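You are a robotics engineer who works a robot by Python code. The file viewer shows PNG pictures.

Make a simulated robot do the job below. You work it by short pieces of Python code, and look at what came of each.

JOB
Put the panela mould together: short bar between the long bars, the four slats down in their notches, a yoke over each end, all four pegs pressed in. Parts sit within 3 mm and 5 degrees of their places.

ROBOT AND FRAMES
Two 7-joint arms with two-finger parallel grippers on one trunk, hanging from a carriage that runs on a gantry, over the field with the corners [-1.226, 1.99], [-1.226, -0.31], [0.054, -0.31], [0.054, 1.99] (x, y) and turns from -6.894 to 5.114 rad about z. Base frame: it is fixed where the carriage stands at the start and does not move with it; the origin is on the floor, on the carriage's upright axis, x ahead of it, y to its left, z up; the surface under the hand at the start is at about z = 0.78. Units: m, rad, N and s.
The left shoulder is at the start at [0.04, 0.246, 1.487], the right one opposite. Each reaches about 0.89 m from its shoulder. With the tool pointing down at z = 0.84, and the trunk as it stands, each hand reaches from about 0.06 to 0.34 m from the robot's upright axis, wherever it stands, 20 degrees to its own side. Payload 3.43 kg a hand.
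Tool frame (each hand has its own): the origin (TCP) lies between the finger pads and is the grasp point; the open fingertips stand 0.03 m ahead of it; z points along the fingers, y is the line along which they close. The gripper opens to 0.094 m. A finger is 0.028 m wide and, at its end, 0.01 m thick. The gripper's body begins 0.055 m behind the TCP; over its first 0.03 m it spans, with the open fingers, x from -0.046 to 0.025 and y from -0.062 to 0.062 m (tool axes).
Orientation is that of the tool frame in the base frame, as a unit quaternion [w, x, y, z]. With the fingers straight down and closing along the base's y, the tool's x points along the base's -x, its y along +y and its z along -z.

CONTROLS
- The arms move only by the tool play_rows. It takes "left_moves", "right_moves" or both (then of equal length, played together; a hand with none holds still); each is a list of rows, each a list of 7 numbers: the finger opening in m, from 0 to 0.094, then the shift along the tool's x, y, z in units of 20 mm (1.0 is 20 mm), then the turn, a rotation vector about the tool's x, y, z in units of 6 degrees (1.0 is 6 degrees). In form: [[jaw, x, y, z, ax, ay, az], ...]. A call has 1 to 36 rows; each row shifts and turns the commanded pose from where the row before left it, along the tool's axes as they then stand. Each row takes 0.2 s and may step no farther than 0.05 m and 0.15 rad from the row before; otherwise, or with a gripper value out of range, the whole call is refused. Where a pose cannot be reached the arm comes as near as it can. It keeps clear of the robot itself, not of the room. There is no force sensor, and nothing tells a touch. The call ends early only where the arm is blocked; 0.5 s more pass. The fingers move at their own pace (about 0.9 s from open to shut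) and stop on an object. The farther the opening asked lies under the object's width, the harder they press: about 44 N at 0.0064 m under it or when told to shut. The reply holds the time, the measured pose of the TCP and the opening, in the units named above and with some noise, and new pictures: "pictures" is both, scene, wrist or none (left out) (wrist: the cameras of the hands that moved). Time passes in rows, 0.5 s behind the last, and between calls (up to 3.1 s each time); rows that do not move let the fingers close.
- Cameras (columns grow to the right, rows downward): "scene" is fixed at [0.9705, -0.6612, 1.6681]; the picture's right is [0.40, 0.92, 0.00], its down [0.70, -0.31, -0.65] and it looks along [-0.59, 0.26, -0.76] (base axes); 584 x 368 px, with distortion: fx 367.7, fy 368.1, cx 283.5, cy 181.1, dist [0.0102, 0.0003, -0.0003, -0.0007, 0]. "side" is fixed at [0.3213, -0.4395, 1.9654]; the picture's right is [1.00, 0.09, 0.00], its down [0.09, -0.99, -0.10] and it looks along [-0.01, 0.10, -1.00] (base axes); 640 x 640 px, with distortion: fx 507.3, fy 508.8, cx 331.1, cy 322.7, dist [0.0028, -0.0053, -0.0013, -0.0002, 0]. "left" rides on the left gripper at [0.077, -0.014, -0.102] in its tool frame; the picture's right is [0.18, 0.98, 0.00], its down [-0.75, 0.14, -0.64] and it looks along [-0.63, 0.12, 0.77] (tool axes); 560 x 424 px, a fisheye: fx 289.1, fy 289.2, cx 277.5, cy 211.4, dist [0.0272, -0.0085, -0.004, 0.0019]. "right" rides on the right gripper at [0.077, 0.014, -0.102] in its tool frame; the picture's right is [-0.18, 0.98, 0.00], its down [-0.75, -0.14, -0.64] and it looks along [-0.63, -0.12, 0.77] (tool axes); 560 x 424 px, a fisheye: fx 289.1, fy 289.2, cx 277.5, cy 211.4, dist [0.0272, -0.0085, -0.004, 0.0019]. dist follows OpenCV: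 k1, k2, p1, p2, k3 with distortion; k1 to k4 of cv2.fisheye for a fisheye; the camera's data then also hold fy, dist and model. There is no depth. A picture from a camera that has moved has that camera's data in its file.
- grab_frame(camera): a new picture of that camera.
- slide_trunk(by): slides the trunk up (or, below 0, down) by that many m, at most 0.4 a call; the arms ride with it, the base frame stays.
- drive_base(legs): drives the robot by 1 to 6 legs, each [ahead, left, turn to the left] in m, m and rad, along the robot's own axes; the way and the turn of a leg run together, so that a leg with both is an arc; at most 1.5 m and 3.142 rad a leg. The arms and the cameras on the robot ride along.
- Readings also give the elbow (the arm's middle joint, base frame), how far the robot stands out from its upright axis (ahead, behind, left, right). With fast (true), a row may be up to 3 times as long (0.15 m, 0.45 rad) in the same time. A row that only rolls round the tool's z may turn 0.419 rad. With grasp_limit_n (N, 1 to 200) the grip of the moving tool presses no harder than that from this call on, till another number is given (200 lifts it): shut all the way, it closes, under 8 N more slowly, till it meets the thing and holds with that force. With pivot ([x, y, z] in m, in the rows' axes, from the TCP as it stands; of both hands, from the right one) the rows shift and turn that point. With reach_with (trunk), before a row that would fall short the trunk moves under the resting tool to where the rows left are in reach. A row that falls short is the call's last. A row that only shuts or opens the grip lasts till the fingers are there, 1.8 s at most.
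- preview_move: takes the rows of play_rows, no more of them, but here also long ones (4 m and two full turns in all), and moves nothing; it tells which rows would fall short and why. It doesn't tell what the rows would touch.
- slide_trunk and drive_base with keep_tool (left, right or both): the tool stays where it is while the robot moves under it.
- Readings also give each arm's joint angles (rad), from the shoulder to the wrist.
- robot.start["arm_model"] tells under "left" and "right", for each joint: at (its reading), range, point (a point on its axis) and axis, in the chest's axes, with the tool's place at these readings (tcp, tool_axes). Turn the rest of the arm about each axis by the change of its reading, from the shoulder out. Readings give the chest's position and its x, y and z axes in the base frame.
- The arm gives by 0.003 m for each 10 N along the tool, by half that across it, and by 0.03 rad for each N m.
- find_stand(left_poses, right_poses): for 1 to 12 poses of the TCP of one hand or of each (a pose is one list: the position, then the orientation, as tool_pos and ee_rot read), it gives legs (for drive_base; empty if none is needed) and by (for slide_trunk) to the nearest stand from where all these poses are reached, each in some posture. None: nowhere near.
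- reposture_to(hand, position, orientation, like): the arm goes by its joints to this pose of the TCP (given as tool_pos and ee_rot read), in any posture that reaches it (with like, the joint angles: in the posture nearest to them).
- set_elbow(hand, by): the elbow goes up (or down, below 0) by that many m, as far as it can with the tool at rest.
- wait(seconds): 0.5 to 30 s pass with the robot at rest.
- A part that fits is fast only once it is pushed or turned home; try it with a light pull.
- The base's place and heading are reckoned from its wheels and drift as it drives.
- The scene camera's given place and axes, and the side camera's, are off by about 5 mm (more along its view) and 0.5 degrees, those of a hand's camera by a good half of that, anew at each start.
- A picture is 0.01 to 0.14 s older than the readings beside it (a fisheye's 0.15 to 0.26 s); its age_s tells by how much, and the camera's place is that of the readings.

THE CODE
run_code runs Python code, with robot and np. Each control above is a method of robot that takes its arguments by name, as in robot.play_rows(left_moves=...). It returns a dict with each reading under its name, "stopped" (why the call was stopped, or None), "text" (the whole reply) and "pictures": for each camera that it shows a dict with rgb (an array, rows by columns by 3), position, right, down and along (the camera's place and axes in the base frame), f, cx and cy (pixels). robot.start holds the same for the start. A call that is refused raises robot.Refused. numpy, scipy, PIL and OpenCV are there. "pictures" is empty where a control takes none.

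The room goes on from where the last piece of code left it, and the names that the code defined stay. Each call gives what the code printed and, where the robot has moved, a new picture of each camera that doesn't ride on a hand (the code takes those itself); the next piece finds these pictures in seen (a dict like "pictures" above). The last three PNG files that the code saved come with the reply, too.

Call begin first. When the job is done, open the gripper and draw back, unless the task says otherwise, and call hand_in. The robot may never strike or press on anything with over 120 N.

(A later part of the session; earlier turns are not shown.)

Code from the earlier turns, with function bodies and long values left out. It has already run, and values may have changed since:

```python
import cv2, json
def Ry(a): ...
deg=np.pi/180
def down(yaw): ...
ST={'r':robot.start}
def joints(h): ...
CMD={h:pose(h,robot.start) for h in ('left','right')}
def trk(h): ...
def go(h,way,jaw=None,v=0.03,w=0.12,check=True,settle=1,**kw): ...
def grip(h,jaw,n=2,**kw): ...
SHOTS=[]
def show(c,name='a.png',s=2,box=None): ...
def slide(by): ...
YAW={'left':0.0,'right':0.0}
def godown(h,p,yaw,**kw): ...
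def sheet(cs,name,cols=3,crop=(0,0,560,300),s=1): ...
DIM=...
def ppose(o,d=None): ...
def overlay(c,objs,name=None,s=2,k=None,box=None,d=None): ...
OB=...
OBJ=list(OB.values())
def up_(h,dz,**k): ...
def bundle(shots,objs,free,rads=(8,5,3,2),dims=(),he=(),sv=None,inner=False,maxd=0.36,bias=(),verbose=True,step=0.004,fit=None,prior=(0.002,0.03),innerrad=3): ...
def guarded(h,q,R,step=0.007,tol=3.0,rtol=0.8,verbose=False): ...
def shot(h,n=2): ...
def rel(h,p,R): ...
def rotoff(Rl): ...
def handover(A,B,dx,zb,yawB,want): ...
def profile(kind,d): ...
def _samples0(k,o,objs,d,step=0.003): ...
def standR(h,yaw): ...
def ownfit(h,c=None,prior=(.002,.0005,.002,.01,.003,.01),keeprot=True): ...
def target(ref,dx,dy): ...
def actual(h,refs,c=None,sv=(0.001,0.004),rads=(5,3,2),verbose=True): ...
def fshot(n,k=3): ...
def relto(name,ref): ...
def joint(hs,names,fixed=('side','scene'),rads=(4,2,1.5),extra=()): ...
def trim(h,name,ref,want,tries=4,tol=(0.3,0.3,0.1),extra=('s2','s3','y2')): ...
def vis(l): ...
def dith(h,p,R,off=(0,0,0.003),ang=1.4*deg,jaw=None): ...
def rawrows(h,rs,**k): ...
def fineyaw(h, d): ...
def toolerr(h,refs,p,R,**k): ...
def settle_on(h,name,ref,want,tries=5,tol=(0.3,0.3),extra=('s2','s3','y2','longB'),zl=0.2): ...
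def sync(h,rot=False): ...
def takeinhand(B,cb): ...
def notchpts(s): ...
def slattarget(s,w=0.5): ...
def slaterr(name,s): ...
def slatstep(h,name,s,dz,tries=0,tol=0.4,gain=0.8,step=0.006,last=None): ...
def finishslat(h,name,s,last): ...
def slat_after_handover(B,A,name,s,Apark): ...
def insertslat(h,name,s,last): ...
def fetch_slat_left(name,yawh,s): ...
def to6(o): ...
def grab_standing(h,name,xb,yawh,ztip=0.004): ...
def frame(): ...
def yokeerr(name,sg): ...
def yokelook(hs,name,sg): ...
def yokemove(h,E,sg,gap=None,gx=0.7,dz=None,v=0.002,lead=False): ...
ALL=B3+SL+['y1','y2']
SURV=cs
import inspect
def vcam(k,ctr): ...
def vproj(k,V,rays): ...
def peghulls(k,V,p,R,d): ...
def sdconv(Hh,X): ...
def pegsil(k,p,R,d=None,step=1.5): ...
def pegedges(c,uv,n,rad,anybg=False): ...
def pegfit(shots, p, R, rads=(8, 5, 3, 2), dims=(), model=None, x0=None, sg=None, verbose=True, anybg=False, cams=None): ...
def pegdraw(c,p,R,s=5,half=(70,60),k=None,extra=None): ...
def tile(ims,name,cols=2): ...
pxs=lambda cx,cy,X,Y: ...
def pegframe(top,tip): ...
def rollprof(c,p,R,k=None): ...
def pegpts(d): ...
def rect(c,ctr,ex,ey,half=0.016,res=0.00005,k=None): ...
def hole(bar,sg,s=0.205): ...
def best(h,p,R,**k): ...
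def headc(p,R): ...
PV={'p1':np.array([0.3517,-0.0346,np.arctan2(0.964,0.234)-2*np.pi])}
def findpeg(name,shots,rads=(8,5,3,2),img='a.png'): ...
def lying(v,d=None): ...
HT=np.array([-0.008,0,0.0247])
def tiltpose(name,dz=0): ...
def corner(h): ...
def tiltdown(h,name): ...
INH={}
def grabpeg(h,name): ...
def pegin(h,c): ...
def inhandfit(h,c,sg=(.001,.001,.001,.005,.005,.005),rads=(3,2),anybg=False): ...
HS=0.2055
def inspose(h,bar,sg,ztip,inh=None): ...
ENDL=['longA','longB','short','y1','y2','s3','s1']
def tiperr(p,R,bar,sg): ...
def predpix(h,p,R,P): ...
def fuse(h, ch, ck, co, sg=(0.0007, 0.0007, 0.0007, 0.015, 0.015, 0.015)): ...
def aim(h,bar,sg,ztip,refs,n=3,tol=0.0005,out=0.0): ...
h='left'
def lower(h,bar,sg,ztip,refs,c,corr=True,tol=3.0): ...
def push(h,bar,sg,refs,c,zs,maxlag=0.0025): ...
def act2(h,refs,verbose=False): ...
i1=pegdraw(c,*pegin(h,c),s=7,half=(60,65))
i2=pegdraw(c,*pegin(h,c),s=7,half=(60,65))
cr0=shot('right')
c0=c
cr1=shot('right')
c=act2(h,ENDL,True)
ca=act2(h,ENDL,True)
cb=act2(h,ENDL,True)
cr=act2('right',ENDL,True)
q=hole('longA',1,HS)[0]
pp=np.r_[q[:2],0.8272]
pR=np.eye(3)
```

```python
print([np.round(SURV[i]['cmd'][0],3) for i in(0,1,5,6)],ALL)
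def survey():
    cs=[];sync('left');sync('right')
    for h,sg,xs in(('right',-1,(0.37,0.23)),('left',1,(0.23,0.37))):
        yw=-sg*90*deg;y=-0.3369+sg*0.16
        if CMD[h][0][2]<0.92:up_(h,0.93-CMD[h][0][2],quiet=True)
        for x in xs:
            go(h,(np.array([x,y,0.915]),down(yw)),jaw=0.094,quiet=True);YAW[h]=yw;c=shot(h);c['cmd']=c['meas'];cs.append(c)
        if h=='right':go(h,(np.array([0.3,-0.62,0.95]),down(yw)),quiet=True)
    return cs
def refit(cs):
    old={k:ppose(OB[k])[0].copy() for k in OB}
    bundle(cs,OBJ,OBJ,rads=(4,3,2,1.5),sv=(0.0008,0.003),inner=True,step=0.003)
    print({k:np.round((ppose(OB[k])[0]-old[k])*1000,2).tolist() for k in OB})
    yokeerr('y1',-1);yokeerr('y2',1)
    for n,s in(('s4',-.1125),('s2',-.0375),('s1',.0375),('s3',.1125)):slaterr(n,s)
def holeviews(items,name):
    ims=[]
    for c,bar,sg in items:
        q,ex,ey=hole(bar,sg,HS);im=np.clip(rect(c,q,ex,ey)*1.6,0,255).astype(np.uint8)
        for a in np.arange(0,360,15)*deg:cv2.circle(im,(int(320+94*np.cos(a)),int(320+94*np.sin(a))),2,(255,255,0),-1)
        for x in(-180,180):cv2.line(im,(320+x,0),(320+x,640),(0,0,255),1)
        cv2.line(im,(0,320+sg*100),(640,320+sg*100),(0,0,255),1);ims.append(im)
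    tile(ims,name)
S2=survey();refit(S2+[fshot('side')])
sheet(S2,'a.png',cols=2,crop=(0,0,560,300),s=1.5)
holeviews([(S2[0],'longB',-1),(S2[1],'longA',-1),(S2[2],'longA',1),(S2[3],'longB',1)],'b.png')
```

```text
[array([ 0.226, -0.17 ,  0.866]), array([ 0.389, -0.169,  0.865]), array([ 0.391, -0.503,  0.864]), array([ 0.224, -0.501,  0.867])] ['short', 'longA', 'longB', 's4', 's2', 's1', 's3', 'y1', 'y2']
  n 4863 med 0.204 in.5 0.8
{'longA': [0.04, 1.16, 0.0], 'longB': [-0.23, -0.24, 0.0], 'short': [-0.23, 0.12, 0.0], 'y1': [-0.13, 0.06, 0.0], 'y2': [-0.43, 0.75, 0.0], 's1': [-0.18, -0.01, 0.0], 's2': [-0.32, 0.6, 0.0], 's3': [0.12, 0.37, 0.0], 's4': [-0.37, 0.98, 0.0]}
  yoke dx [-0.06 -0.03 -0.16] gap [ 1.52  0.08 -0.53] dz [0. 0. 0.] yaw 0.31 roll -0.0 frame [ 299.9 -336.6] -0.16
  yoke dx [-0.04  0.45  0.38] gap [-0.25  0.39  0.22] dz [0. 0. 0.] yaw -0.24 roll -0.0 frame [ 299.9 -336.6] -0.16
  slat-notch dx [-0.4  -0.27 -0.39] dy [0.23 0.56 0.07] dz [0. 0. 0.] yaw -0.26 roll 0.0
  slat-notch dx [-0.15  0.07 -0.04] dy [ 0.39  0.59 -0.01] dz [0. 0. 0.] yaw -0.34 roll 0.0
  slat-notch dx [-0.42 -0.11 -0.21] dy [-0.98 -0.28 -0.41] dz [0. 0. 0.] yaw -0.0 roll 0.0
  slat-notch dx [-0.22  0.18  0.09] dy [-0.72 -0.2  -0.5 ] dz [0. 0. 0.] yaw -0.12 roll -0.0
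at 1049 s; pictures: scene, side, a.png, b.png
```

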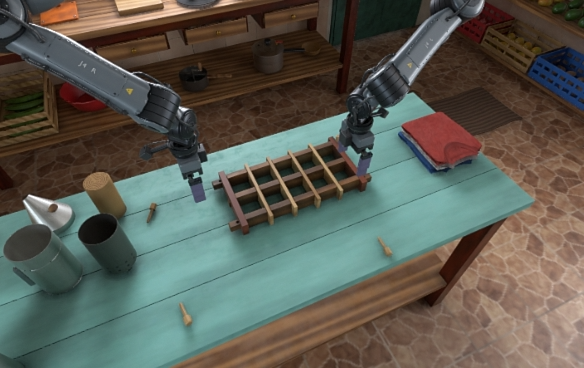

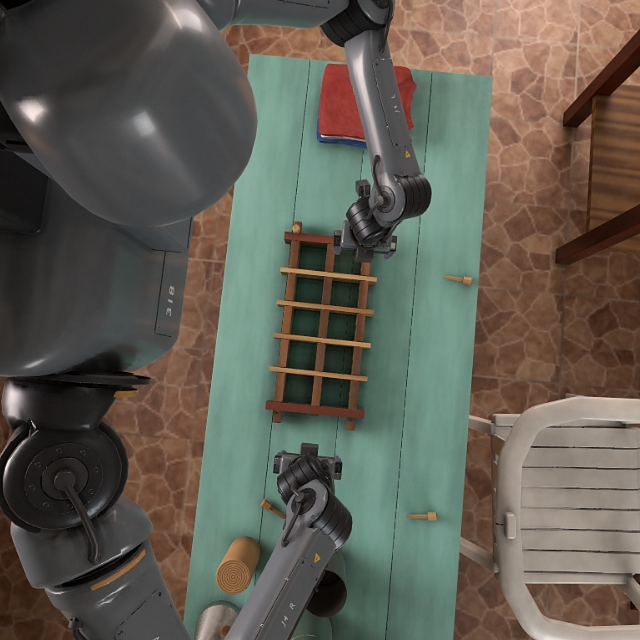

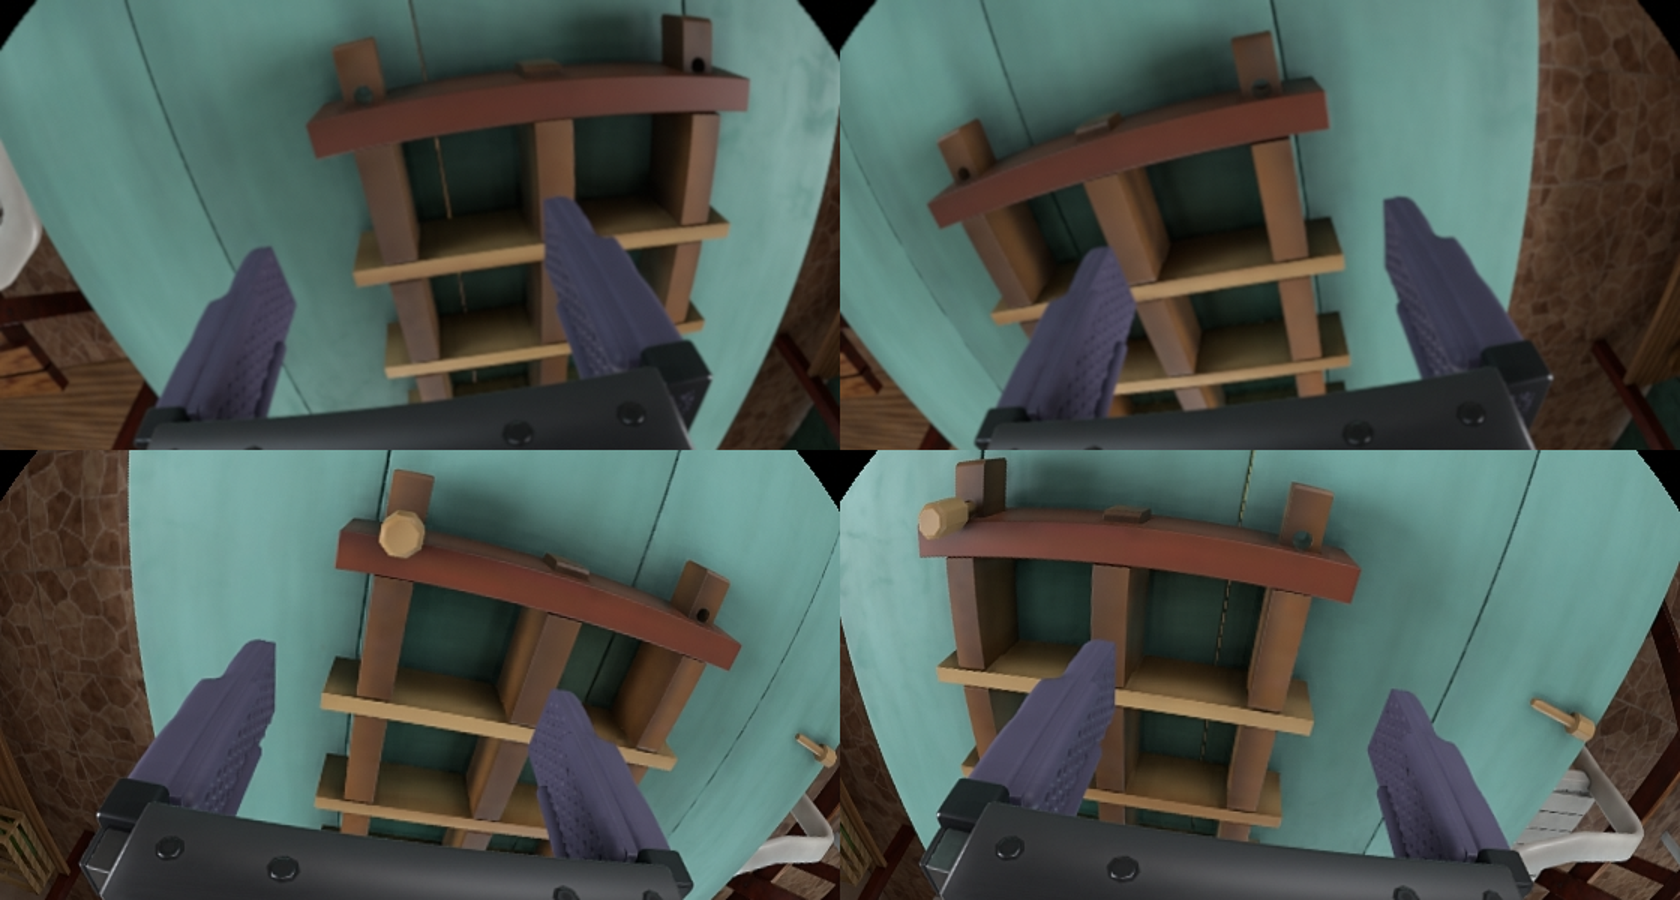

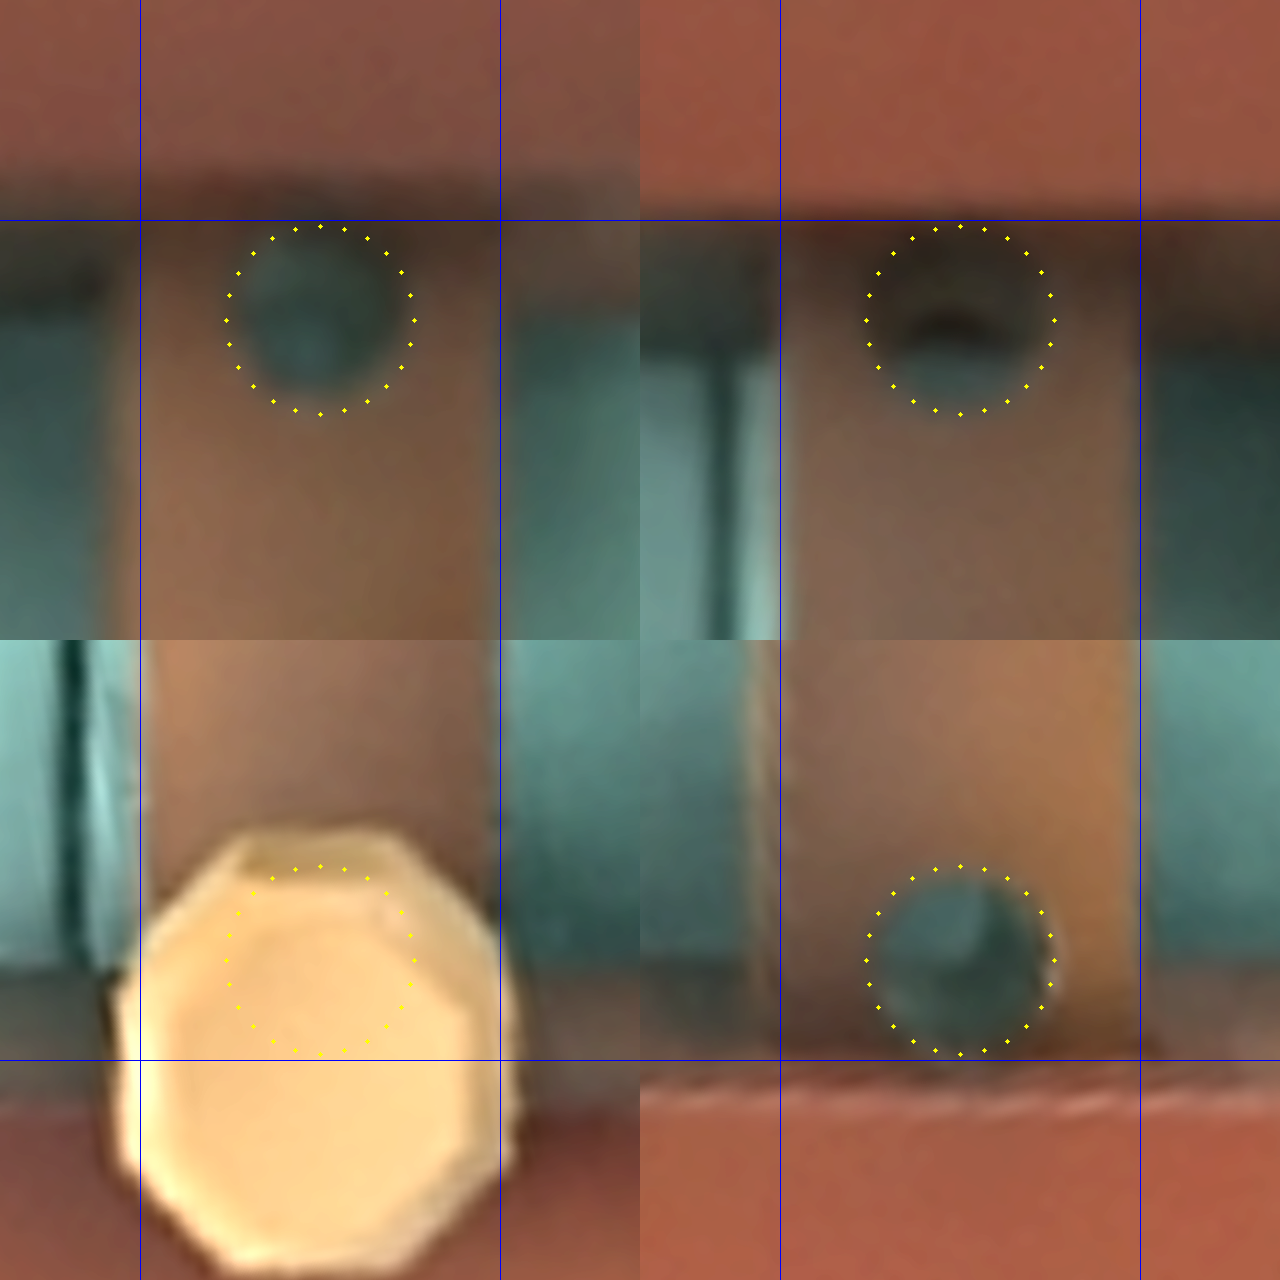

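```python
PV['p2']=np.array([0.614,-0.1985,-1.8*deg]);PV['p3']=np.array([0.2163,-0.755,150*deg]);PV['p4']=np.array([0.572,-0.742,5.5*deg])
cs=fshot('side');sc=fshot('scene')
for n in('p2','p3','p4'):findpeg(n,[cs],rads=(4,3,2),img=None)
sync('left');sync('right')
godown('left',[0.42,-0.17,1.01],-90*deg,jaw=0.045);godown('right',[0.32,-0.60,1.04],90*deg,jaw=0.045)
slide(-0.08)
h='left';p,R=lying(PV['p2']);H=headc(p,R);print(H,best(h,np.r_[H[:2],0.812],down(PV['p2'][2])))
godown(h,[0.5,-0.19,0.93],PV['p2'][2]);godown(h,[H[0],H[1],0.87],PV['p2'][2]);shot(h,1);sync(h);print(joints(h))
c=shot(h);p,R=findpeg('p2',[c]);show(c,'b.png')
```

```text
p2 moved [-1.56 -0.31 -4.16] now [ 0.6124 -0.1988] -6.0
p3 moved [ 1.08  0.99 -1.36] now [ 0.2174 -0.754 ] 148.6
p4 moved [-0.37  1.06  2.65] now [ 0.5716 -0.7409] 8.1
left at [ 0.42 -0.17  1.01] err mm [0.8 0.8 0.7] deg [-0.17 -0.01  0.13] gap 0.0454
right at [ 0.32 -0.6   1.04] err mm [ 1.9 -0.1  1.6] deg [-0.15  0.03 -0.14] gap 0.0446
chest [0.0446, -0.3052, 1.3915] [-0.543, 0.238]
left [ 0.42 -0.17  0.93] [ 2.04  0.78  1.04 -0.07 -0.03  0.13]
right [ 0.32 -0.6   0.96] [ 1.92  1.81  1.8  -0.13 -0.   -0.12]
[ 0.6218 -0.1998  0.7895] 0.38 [ 0.8 -0.  -0.5  0.5 -0.7 -1.1  0.9] | 0.23 [ 0.6 -0.2 -0.2  0.7  0.2 -1.3 -0. ]
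left at [ 0.5  -0.19  0.93] err mm [ 2.  -0.7  0.4] deg [-0.11  0.18  0.26] gap 0.0454
left at [ 0.6218 -0.1998  0.87  ] err mm [ 1.2 -1.6  1.7] deg [-0.21  0.23 -0.02] gap 0.0454
[ 1.197  0.059 -1.768  0.635 -1.143 -0.047  2.072]
p2 moved [ 3.05 -2.52 -0.2 ] now [ 0.6155 -0.2013] -6.2
at 1059 s; pictures: scene, side, a.png, b.png
```

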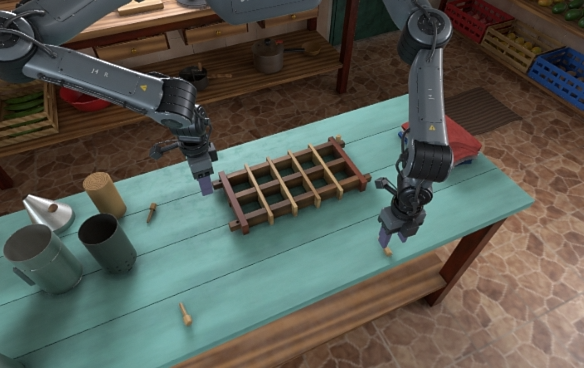

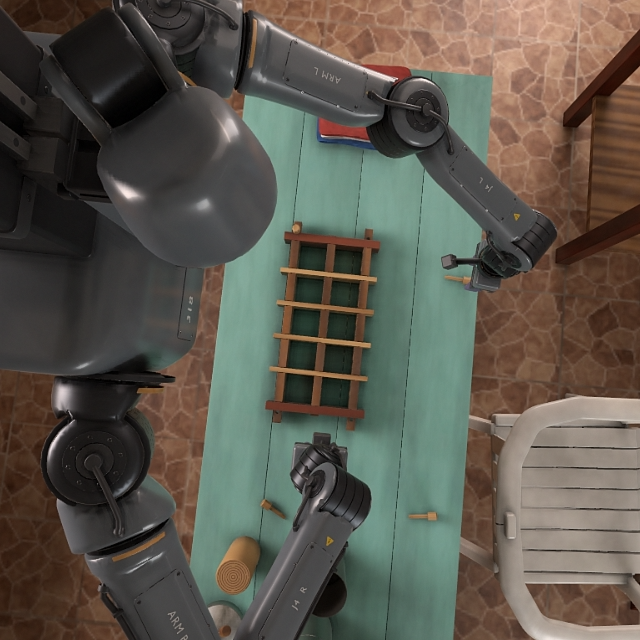

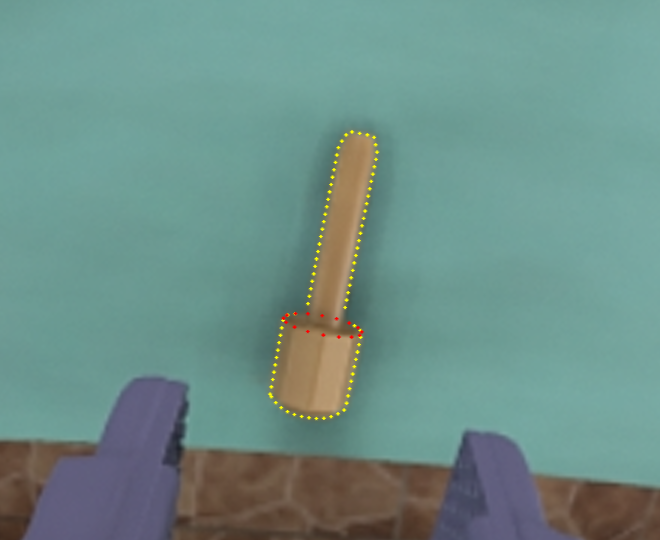

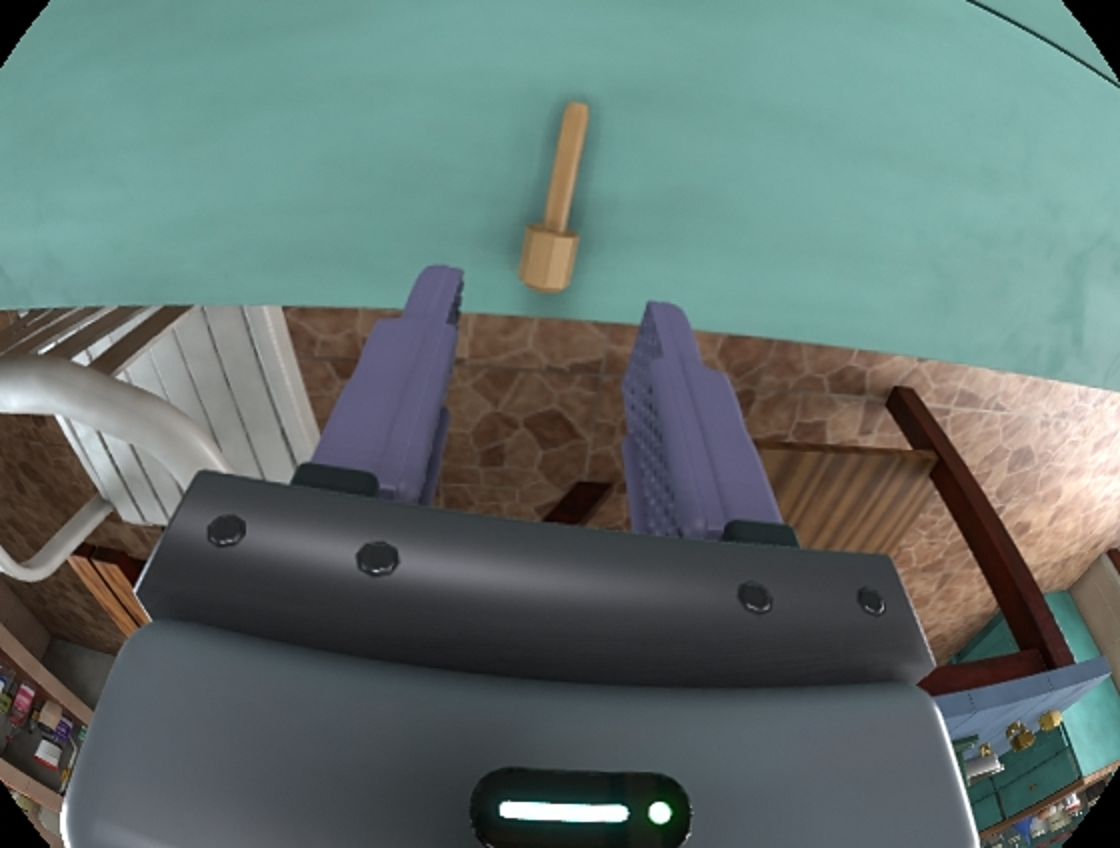

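```python
sync('right');up_('right',0.04)
godown(h,[0.58,-0.2,0.92],PV['p2'][2]);slide(-0.04)
def vpick(h,name,yawoff=0):
    p,R=lying(PV[name]);H=headc(p,R);ims=[]
    for z in(0.86,0.832,DIM['z0']+0.0322):
        p,R=lying(PV[name]);H=headc(p,R);yw=PV[name][2]+yawoff;Rt=down(yw)
        if z>0.82:go(h,(np.r_[H[:2],z],Rt),v=0.015)
        else:guarded(h,np.r_[H[:2],z],Rt,step=0.01)
        YAW[h]=yw;shot(h,1);sync(h);c=shot(h);v0=PV[name].copy();p,R=findpeg(name,[c],rads=(6,3,2),img=None);ims.append(pegdraw(c,p,R,s=4,half=(70,70)))
        assert np.abs(PV[name]-v0)[:2].max()<0.003
    e=CMD[h][1].T@(headc(p,R)-CMD[h][0]);print('head in tool',np.round(e*1000,1));assert abs(e[0])<0.004 and abs(e[1])<0.003
    grip(h,0.0,grasp_limit_n=20);zg=CMD[h][0][2];sync(h);up_(h,0.045,v=0.015);c=shot(h);ims.append(cv2.resize(c['rgb'][60:200,205:345],None,fx=4,fy=4,interpolation=cv2.INTER_CUBIC))
    tile(ims,'a.png',cols=2);return zg
zg=vpick(h,'p2');print(joints(h))
```

```text
right at [ 0.3221 -0.5993  1.0017] err mm [-0.8 -0.4 -0.6] deg [-0.16 -0.02 -0.13] gap 0.0446
left at [ 0.58 -0.2   0.92] err mm [ 0.1  1.5 -0.6] deg [-0.01 -0.04 -0.26] gap 0.0454
chest [0.0443, -0.305, 1.353] [-0.503, 0.278]
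left [ 0.58 -0.2   0.88] [-0.9   1.4   0.1  -0.06 -0.01 -0.28]
right [ 0.3221 -0.5993  0.9617] [-1.88  1.76  0.75 -0.1   0.03 -0.1 ]
left at [ 0.6249 -0.2023  0.86  ] err mm [-2.1  2.4 -0.4] deg [-0.03  0.07 -0.3 ] gap 0.0454
p2 moved [-1.56  1.35  0.34] now [ 0.6139 -0.2   ] -5.8
left at [ 0.6233 -0.2009  0.832 ] err mm [ 0.1 -0.1  1.3] deg [-0.12 -0.06 -0.21] gap 0.0454
p2 moved [ 0.95  0.76 -0.09] now [ 0.6149 -0.1992] -5.9
left guarded to [ 0.6243 -0.2002  0.8123] err [ 0.31 -1.06 -1.45 -0.12  0.07 -0.05]
p2 moved [-1.06 -0.52 -0.04] now [ 0.6138 -0.1997] -6.0
head in tool [ 1.6  0.1 21.4]
left at [ 0.6248 -0.2009  0.8109] err mm [-0.  -0.3 -0. ] deg [-0.06 -0.04 -0.03] gap 0.0167
left at [ 0.6247 -0.2013  0.8559] err mm [ 1.4  0.7 -0.3] deg [-0.04 -0.1  -0.  ] gap 0.0167
[ 1.236  0.096 -1.752  0.721 -1.18  -0.065  2.112]
at 1073 s; pictures: scene, side, a.png
```

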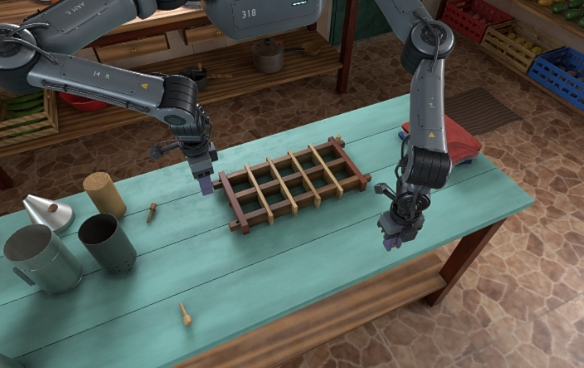

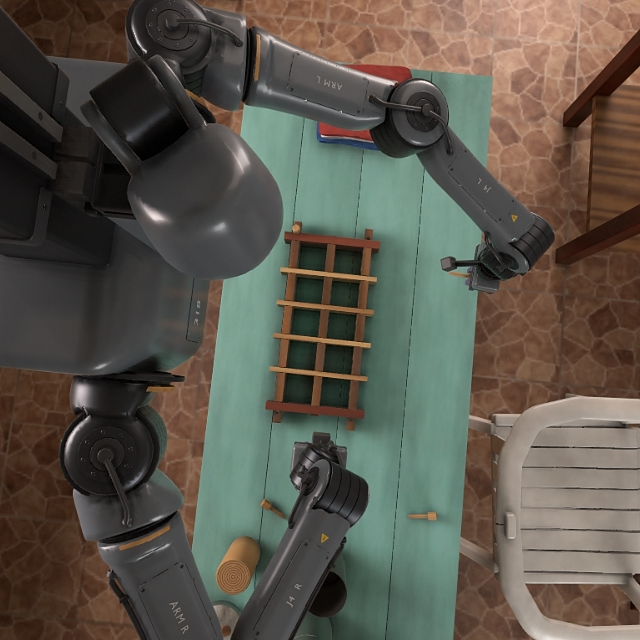

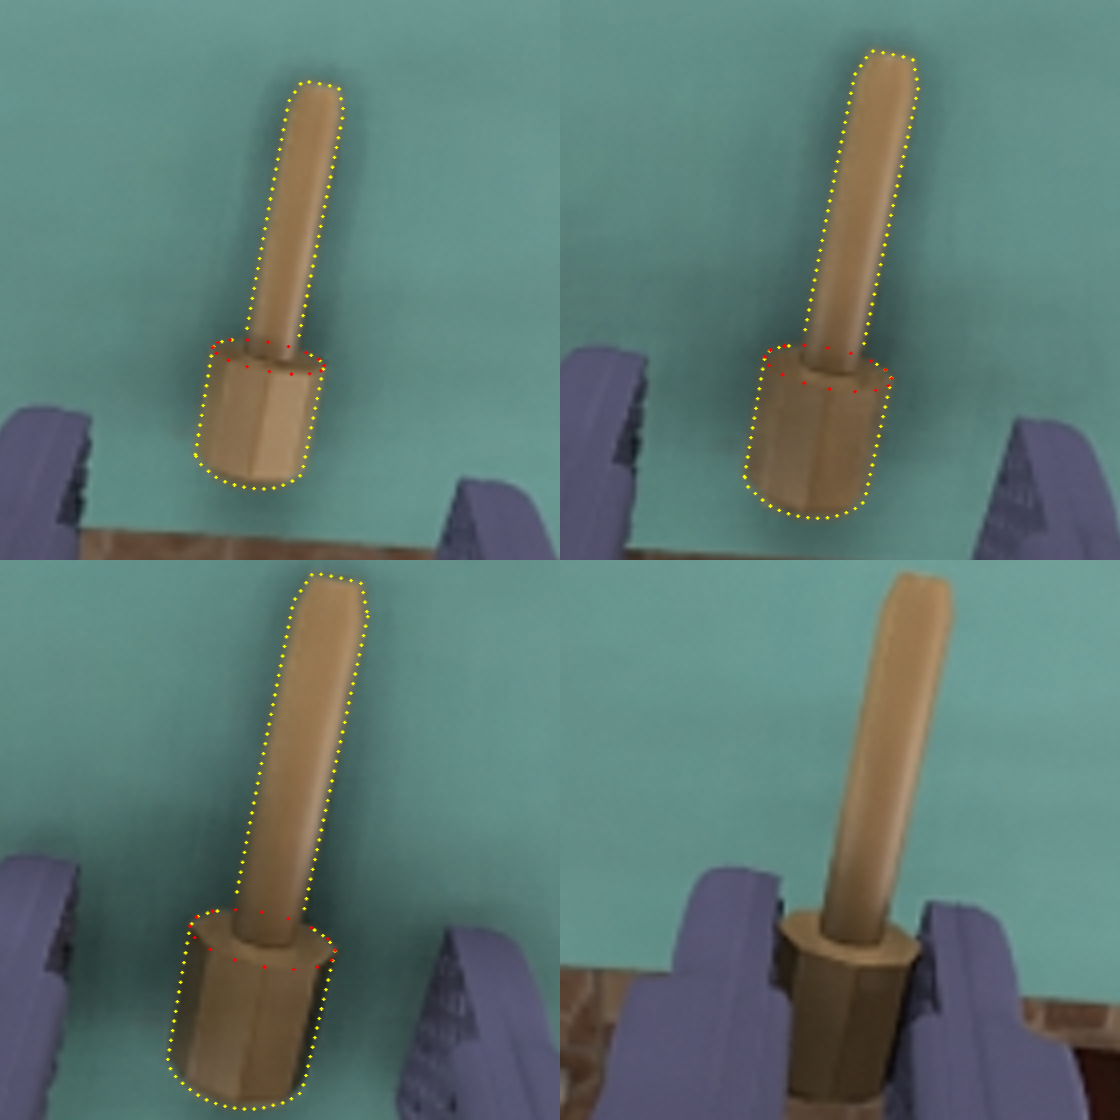

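```python
def vput(h,name,xy,yaw,zg,yawoff=0):
    sync(h);godown(h,[xy[0],xy[1],zg+0.045],yaw);sync(h)
    go(h,(np.r_[xy,zg+0.012],down(yaw)),v=0.015);shot(h,1);sync(h)
    guarded(h,np.r_[xy,zg+0.0004],down(yaw),step=0.012)
    grip(h,0.026);grip(h,0.045);sync(h);up_(h,0.045,v=0.015);shot(h,1);sync(h);c=shot(h)
    y=yaw-yawoff;t=np.array([-np.cos(y),-np.sin(y)]);PV[name]=np.r_[np.array(xy)+t*0.0095,y]
    return findpeg(name,[c],rads=(10,6,3,2),img='b.png')
sync(h);godown(h,[0.55,-0.12,0.87],-60*deg)
vput(h,'p2',[0.47,-0.03],-190*deg,zg)
up_('left',0.04)
h='right';sync(h);p,R=lying(PV['p4']);H=headc(p,R);print(H,best(h,np.r_[H[:2],0.812],down(PV['p4'][2])))
godown(h,[0.5,-0.68,0.95],30*deg);godown(h,[H[0],H[1],0.89],PV['p4'][2]);shot(h,1);sync(h);print(joints(h),ST['r']['text'][-900:])
c=shot(h);p,R=findpeg('p4',[c]);show(c,'c.png')
```

```text
left at [ 0.55 -0.12  0.87] err mm [-1.8  0.2  0.8] deg [-0.37 -0.05  0.18] gap 0.0167
left at [ 0.47   -0.03    0.8559] err mm [ 1.1 -1.1  0.3] deg [-0.12  0.04 -0.06] gap 0.0167
left at [ 0.47   -0.03    0.8229] err mm [-0.9  1.6 -1.6] deg [-0.09 -0.    0.  ] gap 0.0167
left guarded to [ 0.47   -0.03    0.8113] err [ 0.37  0.72  1.21 -0.06  0.02  0.02]
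left at [ 0.47   -0.03    0.8113] err mm [-0.6  0.8  0.7] deg [-0.07  0.08  0.03] gap 0.0258
left at [ 0.47   -0.03    0.8113] err mm [-0.6  0.8  0.7] deg [-0.07  0.08  0.03] gap 0.0449
left at [ 0.4694 -0.0292  0.857 ] err mm [ 1.6 -2.   0.4] deg [-0.11 -0.    0.04] gap 0.0449
p2 moved [ 0.9  -2.01  2.4 ] now [ 0.4803 -0.0337] -187.6
left at [ 0.4708 -0.0309  0.8972] err mm [0.7 0.8 0.3] deg [-0.1  -0.02  0.05] gap 0.0449
[ 0.581  -0.7396  0.7895] 0.58 [ 0.5  0.3  0.3  0.9 -0.8 -1.4  0.2] | 0.51 [ 0.4  0.2  0.3  1.  -0.3 -1.5 -0.2]
right at [ 0.5  -0.68  0.95] err mm [ 0.4 -0.3  2.2] deg [-0.17 -0.19 -0.13] gap 0.0446
right at [ 0.581  -0.7396  0.89  ] err mm [-1.  -1.8  1.9] deg [-0.08 -0.11  0.01] gap 0.0446
[ 1.302  0.834 -1.751  1.101 -1.148  0.005  1.71 ] clock: 1090.5
left_tool_pos: [0.4707, -0.0306, 0.8978]
left_ee_rot: [0.001, 0.996, -0.088, 0.0]
left_finger_gap: 0.0449
left_joint angles: [1.503, 0.82, -2.091, 1.794, -1.019, -0.164, -0.803]
left_elbow: [0.3382, 0.1689, 1.3152]
right_tool_pos: [0.5803, -0.7418, 0.8922]
right_ee_rot: [0.001, -0.071, 0.997, -0.001]
right_finger_gap: 0.0446
right_joint angles: [1.302, 0.834, -1.751, 1.101, -1.148, 0.005, 1.71]
right_elbow: [0.3231, -0.7832, 1.2761]
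trunk travel left (down, up): [-0.503, 0.278]
robot x, y, heading: [0.0453, -0.305, -0.002]
stands out: [0.585, 0.094, 0.558, 0.548]
chest position: [0.0438, -0.3047, 1.348]
chest axes: [[1.0, -0.0032, 0.0], [0.0032, 1.0, 0.0], [0.0, 0.0, 1.0]]
p4 moved [ 3.67  0.16 -0.14] now [ 0.5753 -0.7408] 8.0
at 1091 s; pictures: scene, side, b.png, a.png, c.png
```

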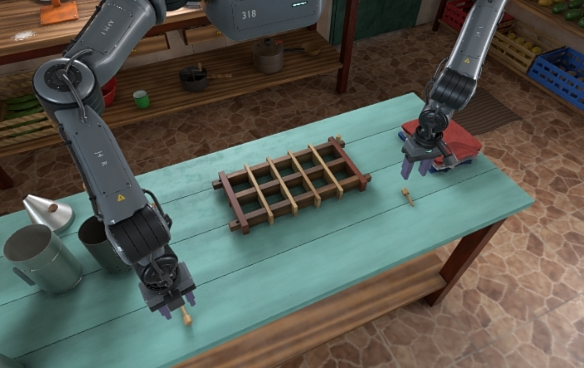

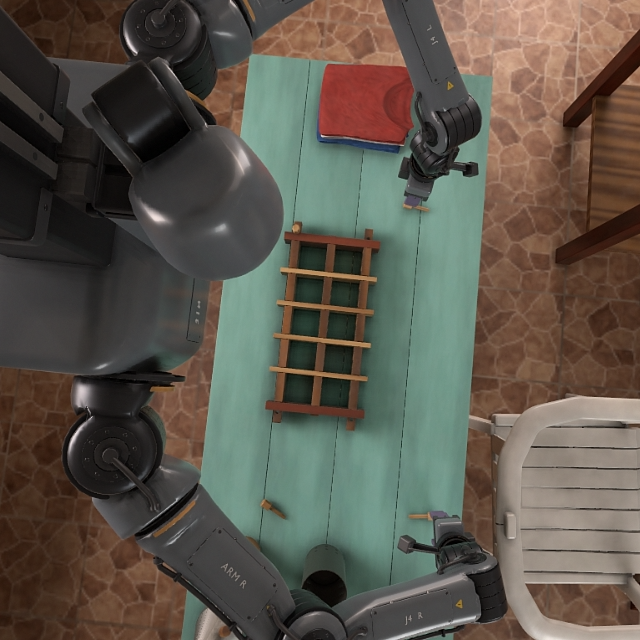

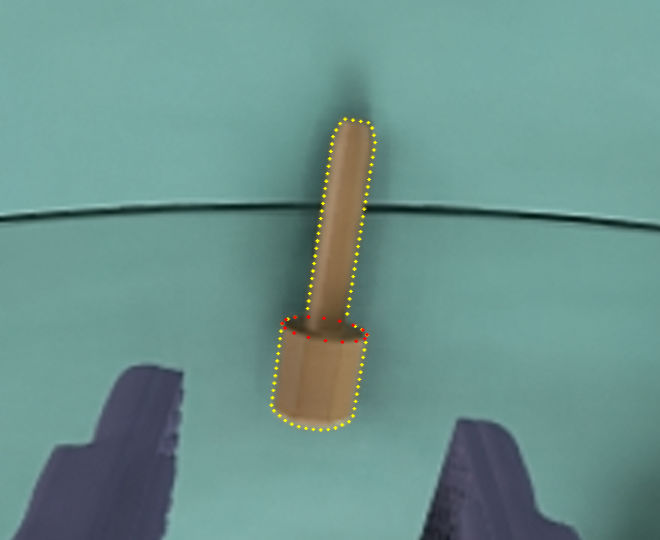

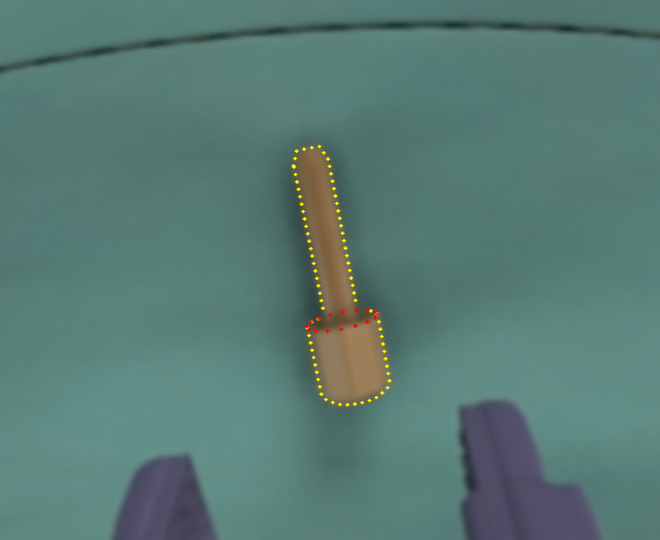

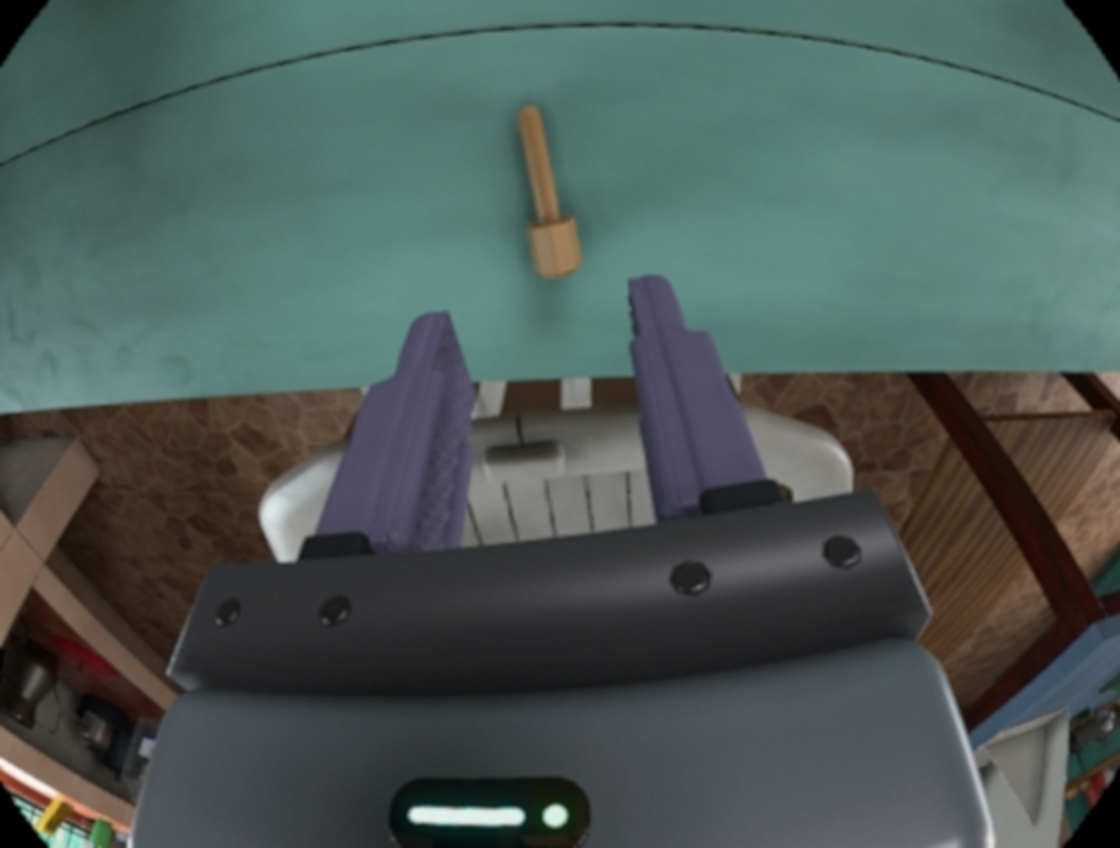

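```python
zg=vpick('right','p4')
assert 0.013<ST['r']['right_finger_gap']<0.02
vput('right','p4',[0.48,-0.665],182*deg,zg)
slide(0.12)
```

```text
right at [ 0.5846 -0.7395  0.86  ] err mm [-0.2 -0.6 -0.9] deg [-0.13 -0.12  0.1 ] gap 0.0446
p4 moved [-0.25 -0.33 -0.25] now [ 0.575  -0.7411] 7.8
right at [ 0.5844 -0.7398  0.832 ] err mm [-0.4  0.3 -0.8] deg [-0.02  0.01 -0.04] gap 0.0446
p4 moved [0.61 0.48 0.43] now [ 0.5757 -0.7406] 8.2
right guarded to [ 0.585  -0.7393  0.8123] err [ 0.02  0.42 -0.63 -0.06 -0.06  0.05]
p4 moved [-1.16  0.05 -0.17] now [ 0.5745 -0.7406] 8.0
head in tool [ 1.3 -0.6 22.1]
right at [ 0.585  -0.7385  0.8115] err mm [ 0.   0.  -0.1] deg [-0.08 -0.09  0.05] gap 0.0167
right at [ 0.585  -0.7385  0.8565] err mm [0.4 0.6 0.6] deg [-0.09 -0.1   0.03] gap 0.0167
right at [ 0.48   -0.665   0.8565] err mm [-0.4 -2.3 -0.6] deg [-0.34 -0.12 -0.1 ] gap 0.0167
right at [ 0.48   -0.665   0.8235] err mm [ 1.5  0.9 -0.1] deg [-0.27 -0.06  0.29] gap 0.0167
right guarded to [ 0.48   -0.665   0.8119] err [-0.15 -0.09  0.21 -0.36 -0.04  0.25]
right at [ 0.48   -0.665   0.8119] err mm [-0.3  0.1  0.2] deg [-0.32 -0.    0.25] gap 0.0258
right at [ 0.48   -0.665   0.8119] err mm [-0.3  0.1  0.2] deg [-0.32 -0.    0.25] gap 0.0444
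right at [ 0.4797 -0.6649  0.8571] err mm [0.2 0.4 1. ] deg [-0.33 -0.07  0.26] gap 0.0444
p4 moved [ 1.44  3.16 -2.02] now [ 0.4909 -0.6615] 180.0
chest [0.0428, -0.3058, 1.4674] [-0.623, 0.158]
left [ 0.4708 -0.0309  1.0172] [-0.33  1.03  0.03 -0.12  0.04  0.  ]
right [ 0.4804 -0.6645  0.9781] [-1.13 -0.34 -1.16 -0.34 -0.1   0.26]
at 1114 s; pictures: scene, side, a.png, b.png
```

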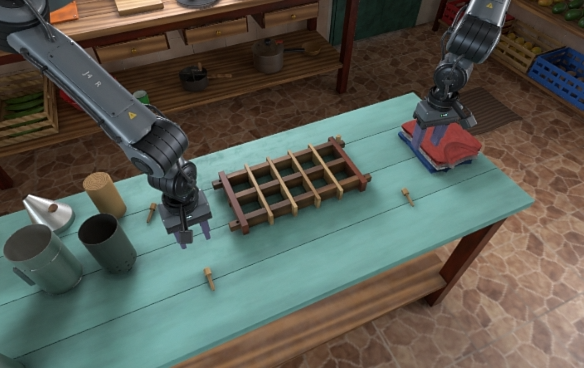

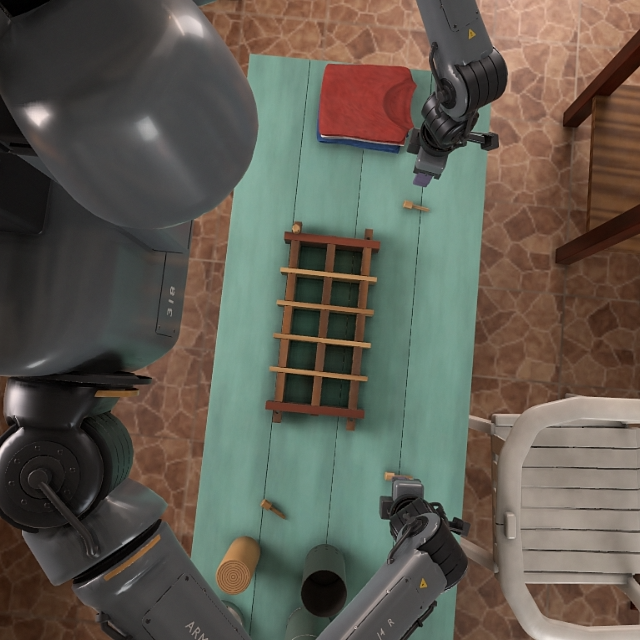

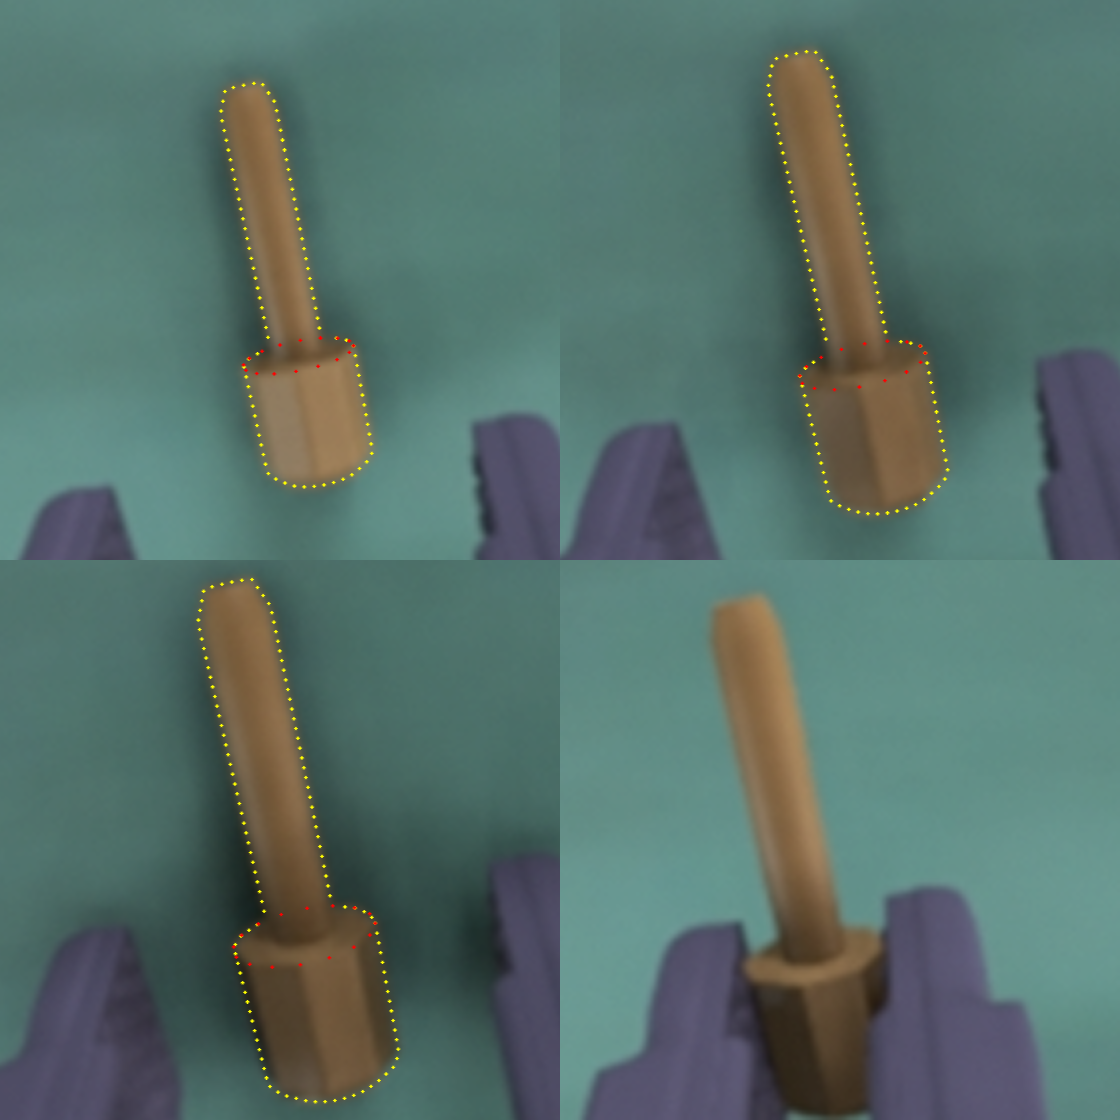

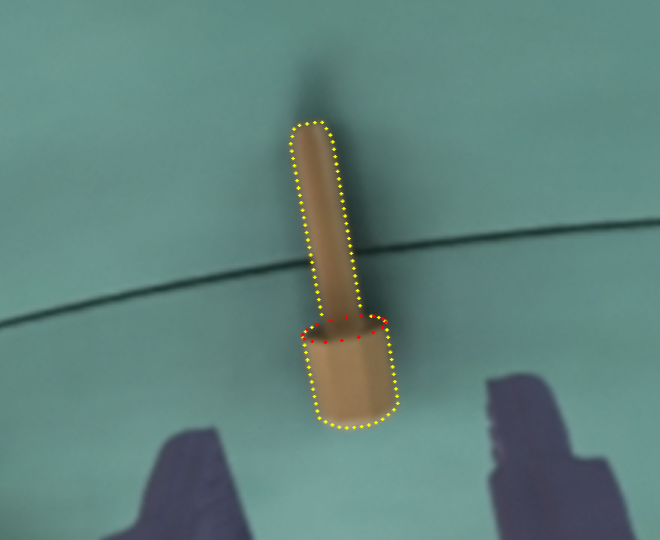

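```python
h='left';sync(h)
q,Rt=tiltpose('p2',0.05);go(h,[(q+[0,0,0.05],down(PV['p2'][2])@Ry(25*deg)),(q,Rt)]);shot(h,1);sync(h);print(joints(h),corner(h))
c=shot(h);p,R=findpeg('p2',[c],img=None)
p,R=tiltdown(h,'p2');cpre=SHOTS[-1]
e=CMD[h][1].T@(headc(p,R)-CMD[h][0]);assert np.abs(e-HT).max()<0.002,e
c1,c2=grabpeg(h,'p2')
INH[h]=inhandfit(h,cpre,sg=(.001,.001,.001,.01,.003,.01))
INH[h]=inhandfit(h,c2,sg=(.0003,.001,.0003,.02,.005,.02));print(INH[h])
tile([pegdraw(c,*pegin(h,c),s=5,half=(70,70)) for c in(c1,c2)],'b.png')
```

```text
left at [ 0.4592 -0.0308  0.8626] err mm [1.6 0.1 0.7] deg [ 0.23  0.09 -0.13] gap 0.0449
[ 0.812  0.838 -2.149  1.573  0.539 -0.642 -1.642] 0.05195566799414297
p2 moved [ 0.18 -1.48  0.46] now [ 0.4804 -0.0351] -187.1
left at [ 0.4593 -0.0325  0.8326] err mm [ 0.5 -0.8  0.2] deg [ 0.19  0.07 -0.05] gap 0.0449
p2 moved [-0.68  0.92 -0.04] now [ 0.4798 -0.0342] -187.2
  corner 21.5 head in tool [-23.3  -0.4  38. ] axis [-0.624 -0.001 -0.782]
left guarded to [ 0.4587 -0.0316  0.8186] err [-0.11  0.82 -0.91  0.2   0.04 -0.04]
p2 moved [1.1  0.12 0.15] now [ 0.4809 -0.0341] -187.0
  corner 6.4 head in tool [-10.8   0.8  29.1] axis [-0.624  0.003 -0.782]
left guarded to [ 0.4598 -0.0315  0.8126] err [-1.89 -0.46 -0.42  0.27  0.1  -0.2 ]
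p2 moved [-0.63 -0.33  0.1 ] now [ 0.4802 -0.0344] -186.9
  corner 1.5 head in tool [-7.8 -0.4 25.3] axis [-0.624  0.002 -0.782]
left at [ 0.4585 -0.0322  0.8128] err mm [0. 0. 0.] deg [ 0.27  0.07 -0.18] gap 0.016
left at [ 0.4585 -0.0322  0.8128] err mm [ 0.  0. -0.] deg [ 0.27  0.07 -0.18] gap 0.0152
left at [ 0.4586 -0.0322  0.8628] err mm [-0.1 -0.3  0.3] deg [ 0.26  0.05 -0.18] gap 0.0152
  in hand change mm [-0.21  0.03  0.28] deg [ 0.03  0.05 -0.  ]
  in hand change mm [ 0.17  0.3  -0.05] deg [-0.19  0.17  0.16]
(array([-0.0019, -0.0001,  0.0329]), array([[-0.779 , -0.0015, -0.627 ],
       [-0.0002,  1.    , -0.0022],
       [ 0.627 , -0.0016, -0.779 ]]))
at 1128 s; pictures: scene, side, a.png, b.png
```

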